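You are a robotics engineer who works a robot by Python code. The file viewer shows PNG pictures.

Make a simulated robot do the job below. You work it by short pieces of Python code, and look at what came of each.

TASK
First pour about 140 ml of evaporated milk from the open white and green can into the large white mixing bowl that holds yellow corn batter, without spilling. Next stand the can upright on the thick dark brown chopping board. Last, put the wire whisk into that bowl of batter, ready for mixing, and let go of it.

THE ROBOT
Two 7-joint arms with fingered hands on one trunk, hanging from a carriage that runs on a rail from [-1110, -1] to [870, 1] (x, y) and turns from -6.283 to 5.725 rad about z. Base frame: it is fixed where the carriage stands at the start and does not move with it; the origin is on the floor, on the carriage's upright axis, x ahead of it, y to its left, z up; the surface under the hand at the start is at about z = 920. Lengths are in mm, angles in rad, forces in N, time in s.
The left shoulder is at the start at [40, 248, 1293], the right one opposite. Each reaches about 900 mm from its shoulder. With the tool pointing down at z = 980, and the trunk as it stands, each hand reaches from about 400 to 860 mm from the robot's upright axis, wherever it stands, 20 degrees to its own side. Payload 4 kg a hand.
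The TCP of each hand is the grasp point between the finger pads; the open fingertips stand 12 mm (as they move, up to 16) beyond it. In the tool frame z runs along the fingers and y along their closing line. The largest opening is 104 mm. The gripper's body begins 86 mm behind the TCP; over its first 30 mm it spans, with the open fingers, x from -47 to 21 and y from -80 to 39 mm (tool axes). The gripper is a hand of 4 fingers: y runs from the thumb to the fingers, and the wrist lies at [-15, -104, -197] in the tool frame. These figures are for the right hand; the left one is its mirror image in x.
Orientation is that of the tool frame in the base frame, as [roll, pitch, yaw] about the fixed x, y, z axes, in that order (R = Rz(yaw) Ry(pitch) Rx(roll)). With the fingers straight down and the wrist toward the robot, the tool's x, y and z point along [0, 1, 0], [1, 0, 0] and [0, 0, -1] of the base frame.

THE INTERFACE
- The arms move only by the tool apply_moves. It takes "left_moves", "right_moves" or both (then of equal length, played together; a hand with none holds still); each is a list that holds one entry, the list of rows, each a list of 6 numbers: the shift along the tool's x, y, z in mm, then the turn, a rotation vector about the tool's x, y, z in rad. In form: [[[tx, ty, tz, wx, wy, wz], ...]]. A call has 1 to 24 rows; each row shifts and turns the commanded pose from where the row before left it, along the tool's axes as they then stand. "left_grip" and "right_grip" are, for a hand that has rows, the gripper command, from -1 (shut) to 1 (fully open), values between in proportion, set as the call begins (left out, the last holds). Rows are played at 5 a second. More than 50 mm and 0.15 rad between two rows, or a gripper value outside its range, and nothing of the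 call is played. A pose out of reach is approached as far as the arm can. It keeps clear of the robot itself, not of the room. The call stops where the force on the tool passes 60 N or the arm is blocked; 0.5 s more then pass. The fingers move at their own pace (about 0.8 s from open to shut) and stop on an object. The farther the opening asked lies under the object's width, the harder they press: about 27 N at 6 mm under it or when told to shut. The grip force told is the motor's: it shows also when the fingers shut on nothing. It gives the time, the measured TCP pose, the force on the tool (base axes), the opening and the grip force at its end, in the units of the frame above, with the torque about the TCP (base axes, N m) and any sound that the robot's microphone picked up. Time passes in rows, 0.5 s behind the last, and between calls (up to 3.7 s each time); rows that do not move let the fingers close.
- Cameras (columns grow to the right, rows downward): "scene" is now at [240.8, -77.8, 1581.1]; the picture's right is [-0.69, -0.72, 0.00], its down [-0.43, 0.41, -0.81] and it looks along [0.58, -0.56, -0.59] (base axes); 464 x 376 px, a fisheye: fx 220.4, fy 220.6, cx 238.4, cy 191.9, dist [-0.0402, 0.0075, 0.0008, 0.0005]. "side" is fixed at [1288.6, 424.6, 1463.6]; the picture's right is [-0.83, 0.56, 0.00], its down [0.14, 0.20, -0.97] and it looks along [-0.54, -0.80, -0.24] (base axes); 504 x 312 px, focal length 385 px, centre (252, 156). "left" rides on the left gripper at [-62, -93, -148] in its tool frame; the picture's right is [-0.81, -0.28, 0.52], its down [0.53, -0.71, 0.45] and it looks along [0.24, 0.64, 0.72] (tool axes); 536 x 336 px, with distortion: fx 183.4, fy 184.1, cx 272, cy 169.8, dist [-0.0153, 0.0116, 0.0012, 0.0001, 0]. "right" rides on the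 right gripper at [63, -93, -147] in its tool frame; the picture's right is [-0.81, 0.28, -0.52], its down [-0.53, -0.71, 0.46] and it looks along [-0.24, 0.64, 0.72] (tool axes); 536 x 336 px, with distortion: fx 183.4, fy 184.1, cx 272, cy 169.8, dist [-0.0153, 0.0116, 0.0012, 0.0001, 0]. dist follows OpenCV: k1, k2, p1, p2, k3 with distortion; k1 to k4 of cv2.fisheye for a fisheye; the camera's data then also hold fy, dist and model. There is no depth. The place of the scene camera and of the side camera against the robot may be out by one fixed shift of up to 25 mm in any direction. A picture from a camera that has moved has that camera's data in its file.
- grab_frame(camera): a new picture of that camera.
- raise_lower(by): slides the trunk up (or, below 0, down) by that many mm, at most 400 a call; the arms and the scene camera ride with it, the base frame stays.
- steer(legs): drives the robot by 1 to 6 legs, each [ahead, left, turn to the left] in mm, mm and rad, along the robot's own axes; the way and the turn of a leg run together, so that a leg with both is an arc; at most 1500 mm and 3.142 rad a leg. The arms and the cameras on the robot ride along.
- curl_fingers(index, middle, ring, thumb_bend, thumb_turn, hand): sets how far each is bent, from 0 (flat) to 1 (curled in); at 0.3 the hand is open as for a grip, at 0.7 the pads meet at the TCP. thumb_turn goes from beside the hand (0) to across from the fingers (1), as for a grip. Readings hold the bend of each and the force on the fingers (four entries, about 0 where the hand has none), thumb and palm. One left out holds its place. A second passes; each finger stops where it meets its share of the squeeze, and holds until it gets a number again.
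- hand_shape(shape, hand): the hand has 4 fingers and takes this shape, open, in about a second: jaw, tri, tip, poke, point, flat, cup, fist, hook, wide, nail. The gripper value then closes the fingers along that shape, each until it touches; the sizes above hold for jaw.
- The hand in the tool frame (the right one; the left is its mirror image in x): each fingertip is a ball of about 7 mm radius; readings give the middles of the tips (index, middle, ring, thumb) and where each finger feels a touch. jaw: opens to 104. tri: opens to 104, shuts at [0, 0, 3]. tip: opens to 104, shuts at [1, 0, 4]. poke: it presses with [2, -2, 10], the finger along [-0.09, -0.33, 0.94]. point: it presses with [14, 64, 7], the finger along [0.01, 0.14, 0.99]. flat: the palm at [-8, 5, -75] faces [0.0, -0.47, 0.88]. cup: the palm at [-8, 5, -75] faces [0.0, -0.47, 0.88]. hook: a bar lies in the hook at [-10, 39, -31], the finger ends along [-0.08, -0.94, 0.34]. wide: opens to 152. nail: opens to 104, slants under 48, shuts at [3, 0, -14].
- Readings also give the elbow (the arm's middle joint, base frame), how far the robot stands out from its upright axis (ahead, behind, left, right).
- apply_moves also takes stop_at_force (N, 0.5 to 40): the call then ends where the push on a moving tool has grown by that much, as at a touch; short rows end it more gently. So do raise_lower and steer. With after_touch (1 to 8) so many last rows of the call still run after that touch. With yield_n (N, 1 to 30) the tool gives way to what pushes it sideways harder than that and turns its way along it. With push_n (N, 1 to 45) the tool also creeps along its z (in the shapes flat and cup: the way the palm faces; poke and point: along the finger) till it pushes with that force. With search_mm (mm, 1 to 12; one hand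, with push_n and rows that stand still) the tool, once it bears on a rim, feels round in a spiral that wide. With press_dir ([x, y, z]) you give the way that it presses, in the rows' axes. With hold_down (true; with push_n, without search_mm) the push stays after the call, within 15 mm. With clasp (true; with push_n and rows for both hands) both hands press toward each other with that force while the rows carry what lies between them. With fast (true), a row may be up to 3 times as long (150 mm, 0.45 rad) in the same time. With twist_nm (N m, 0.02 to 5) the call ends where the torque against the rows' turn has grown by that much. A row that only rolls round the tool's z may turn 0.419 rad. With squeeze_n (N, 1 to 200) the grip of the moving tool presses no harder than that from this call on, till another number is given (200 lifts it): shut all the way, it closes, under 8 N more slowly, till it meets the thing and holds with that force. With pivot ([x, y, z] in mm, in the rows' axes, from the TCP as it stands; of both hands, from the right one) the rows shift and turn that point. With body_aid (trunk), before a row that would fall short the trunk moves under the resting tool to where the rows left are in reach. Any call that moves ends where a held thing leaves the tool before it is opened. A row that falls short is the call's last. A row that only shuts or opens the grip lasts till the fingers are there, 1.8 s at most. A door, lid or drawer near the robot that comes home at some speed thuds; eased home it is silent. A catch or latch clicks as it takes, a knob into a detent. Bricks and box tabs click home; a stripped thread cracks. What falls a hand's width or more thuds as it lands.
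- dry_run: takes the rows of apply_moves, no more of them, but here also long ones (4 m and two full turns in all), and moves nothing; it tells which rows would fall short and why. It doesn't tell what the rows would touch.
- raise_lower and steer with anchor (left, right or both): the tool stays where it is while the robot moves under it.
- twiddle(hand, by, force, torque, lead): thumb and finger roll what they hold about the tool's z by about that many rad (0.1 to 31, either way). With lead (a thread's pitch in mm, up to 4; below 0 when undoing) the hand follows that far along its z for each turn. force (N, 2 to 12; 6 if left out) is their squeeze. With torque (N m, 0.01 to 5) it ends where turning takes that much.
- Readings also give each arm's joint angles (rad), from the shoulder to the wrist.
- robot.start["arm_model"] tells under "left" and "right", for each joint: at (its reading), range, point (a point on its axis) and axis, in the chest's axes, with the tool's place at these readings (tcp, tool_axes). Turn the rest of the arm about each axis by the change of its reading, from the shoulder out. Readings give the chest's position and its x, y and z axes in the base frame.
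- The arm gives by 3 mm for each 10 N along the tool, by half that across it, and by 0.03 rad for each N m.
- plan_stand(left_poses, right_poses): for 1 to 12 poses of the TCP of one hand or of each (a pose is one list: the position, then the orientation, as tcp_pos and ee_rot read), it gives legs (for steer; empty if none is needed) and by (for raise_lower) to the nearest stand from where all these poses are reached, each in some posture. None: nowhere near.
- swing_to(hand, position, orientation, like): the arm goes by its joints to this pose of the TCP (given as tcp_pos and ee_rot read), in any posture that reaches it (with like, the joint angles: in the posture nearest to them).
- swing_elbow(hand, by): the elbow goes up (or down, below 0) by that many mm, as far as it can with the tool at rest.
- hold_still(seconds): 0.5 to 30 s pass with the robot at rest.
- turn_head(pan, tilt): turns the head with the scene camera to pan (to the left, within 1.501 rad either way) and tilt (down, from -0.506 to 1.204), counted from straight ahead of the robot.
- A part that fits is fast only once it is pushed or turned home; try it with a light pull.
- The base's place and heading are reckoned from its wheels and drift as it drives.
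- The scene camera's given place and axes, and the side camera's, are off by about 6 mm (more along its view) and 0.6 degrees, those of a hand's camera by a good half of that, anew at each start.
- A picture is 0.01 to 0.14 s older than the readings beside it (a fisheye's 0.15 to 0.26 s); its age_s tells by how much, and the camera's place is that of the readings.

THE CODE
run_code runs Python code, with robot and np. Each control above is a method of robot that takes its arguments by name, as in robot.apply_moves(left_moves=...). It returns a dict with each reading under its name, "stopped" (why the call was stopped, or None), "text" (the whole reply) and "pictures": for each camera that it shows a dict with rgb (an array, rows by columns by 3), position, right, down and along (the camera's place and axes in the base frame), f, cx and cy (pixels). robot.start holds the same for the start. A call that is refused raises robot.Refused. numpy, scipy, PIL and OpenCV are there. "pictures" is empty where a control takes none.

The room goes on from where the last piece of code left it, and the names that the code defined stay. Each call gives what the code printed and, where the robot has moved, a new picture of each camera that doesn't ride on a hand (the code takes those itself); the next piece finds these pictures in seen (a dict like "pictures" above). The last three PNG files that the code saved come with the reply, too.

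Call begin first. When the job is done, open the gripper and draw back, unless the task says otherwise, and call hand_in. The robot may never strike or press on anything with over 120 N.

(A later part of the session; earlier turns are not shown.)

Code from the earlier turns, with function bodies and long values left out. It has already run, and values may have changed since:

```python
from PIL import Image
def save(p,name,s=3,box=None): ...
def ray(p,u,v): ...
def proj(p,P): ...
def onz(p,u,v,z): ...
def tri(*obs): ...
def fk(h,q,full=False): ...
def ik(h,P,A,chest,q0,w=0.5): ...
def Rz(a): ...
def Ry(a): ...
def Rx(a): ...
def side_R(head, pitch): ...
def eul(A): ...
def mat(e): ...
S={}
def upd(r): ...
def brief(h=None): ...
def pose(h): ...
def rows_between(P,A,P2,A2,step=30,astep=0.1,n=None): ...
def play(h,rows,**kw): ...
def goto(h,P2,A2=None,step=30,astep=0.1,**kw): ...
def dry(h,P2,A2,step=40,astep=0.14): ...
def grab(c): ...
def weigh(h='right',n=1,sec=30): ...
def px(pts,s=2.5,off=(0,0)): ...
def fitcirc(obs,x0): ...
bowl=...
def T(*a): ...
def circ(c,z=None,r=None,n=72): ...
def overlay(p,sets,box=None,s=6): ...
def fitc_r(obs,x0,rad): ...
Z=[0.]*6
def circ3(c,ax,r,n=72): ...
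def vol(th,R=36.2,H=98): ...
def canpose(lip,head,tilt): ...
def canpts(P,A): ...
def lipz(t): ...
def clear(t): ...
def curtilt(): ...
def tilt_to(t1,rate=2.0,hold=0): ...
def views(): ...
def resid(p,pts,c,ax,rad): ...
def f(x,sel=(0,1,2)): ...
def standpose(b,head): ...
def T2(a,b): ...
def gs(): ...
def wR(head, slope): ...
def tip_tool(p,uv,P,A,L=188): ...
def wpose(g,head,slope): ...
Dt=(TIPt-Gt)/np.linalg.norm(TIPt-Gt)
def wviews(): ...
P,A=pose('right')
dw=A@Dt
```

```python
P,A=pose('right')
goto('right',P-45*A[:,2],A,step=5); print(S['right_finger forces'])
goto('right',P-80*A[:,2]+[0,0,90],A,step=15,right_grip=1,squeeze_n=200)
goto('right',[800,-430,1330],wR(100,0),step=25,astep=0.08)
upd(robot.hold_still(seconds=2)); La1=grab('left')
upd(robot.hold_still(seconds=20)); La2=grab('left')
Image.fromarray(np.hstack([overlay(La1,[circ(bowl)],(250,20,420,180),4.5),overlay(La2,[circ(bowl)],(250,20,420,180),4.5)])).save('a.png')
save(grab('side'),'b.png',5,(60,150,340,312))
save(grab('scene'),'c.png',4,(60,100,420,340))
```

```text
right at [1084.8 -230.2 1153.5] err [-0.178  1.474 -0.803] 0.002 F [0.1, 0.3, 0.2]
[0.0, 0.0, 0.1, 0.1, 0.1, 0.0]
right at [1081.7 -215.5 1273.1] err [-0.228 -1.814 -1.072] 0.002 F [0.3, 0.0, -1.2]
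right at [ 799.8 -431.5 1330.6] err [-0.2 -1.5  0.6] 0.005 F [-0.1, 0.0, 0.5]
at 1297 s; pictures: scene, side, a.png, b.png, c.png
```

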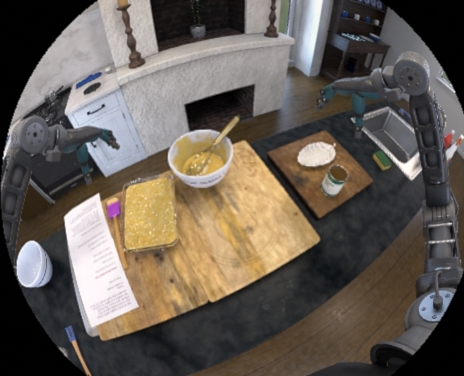

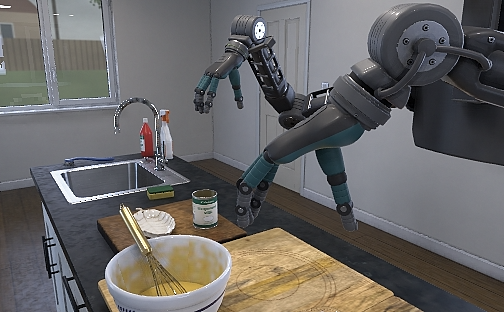

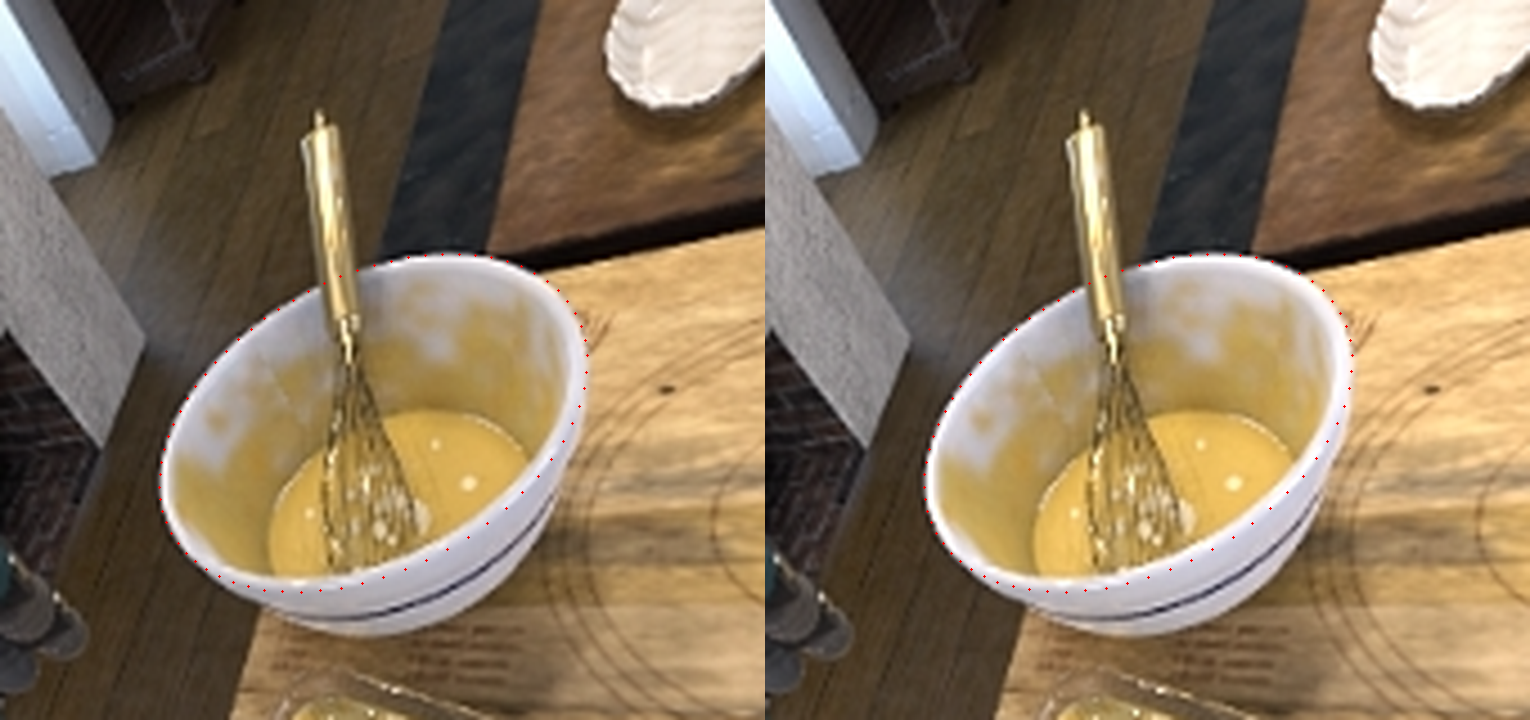

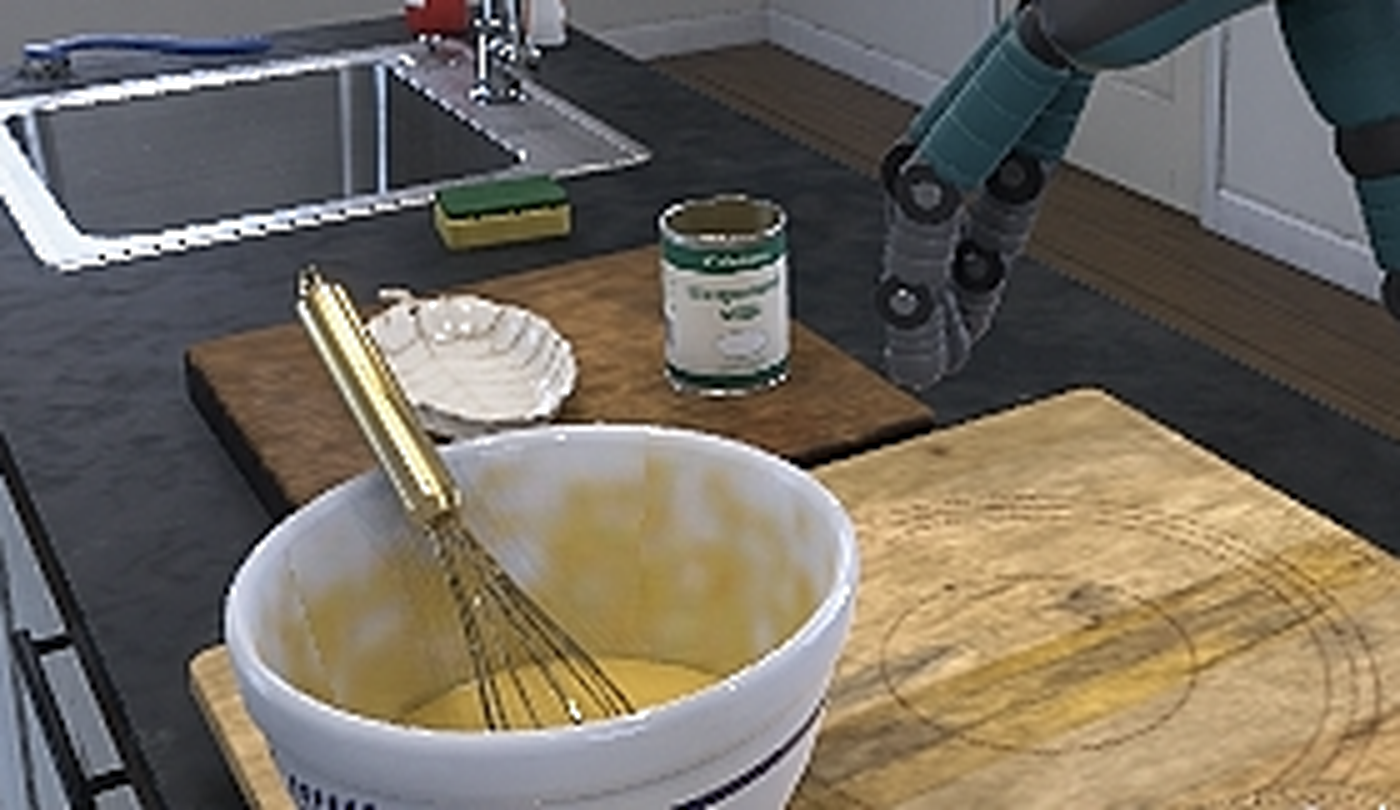

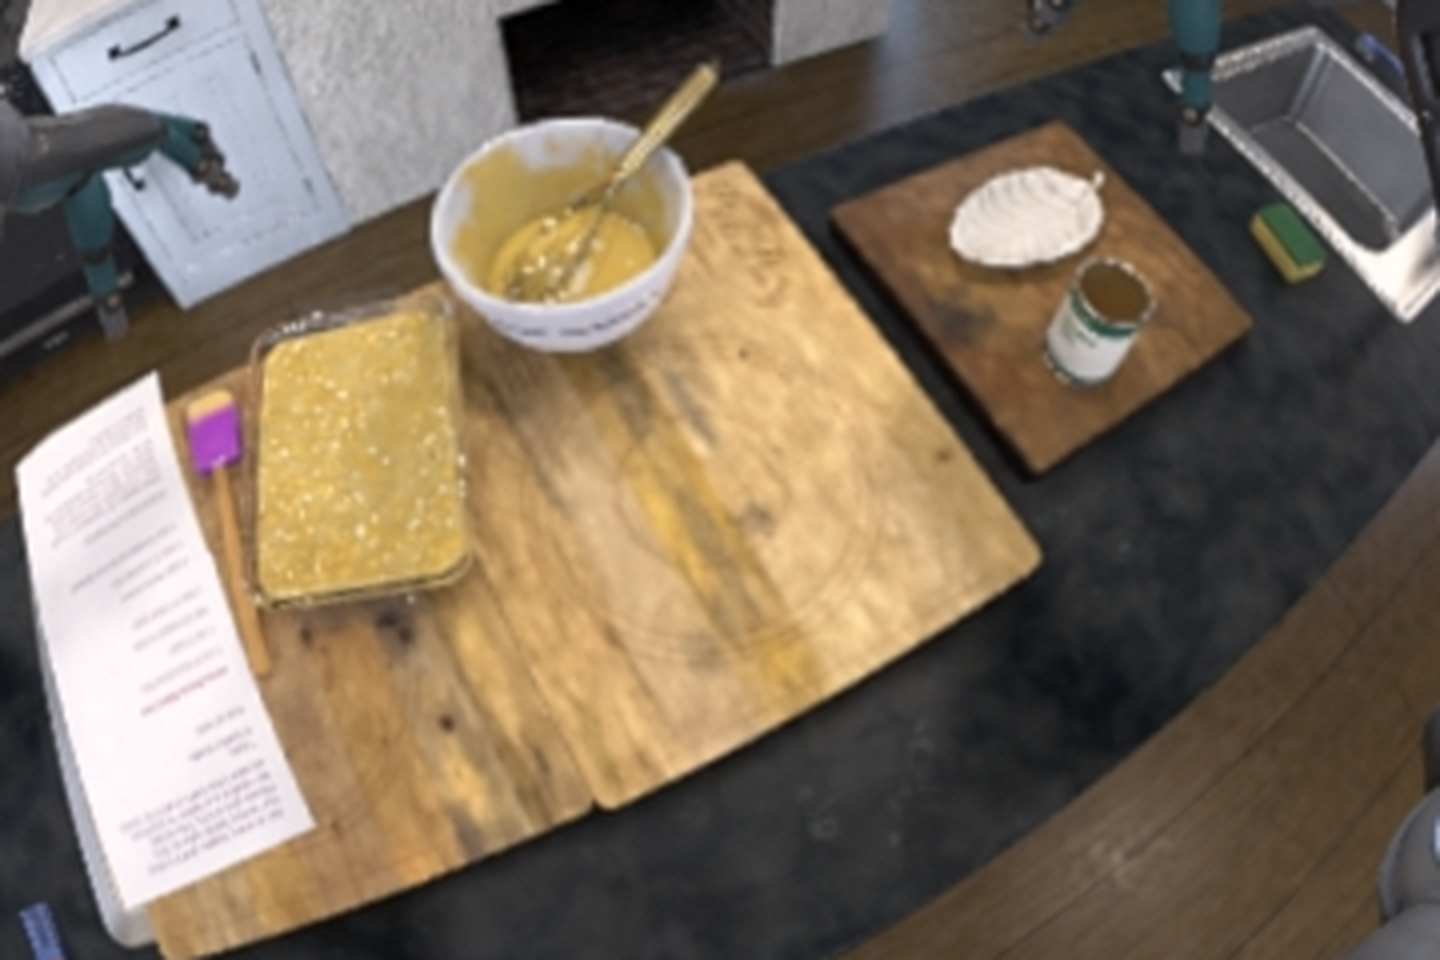

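Request:
hand_in()

```text
Handed in.
```

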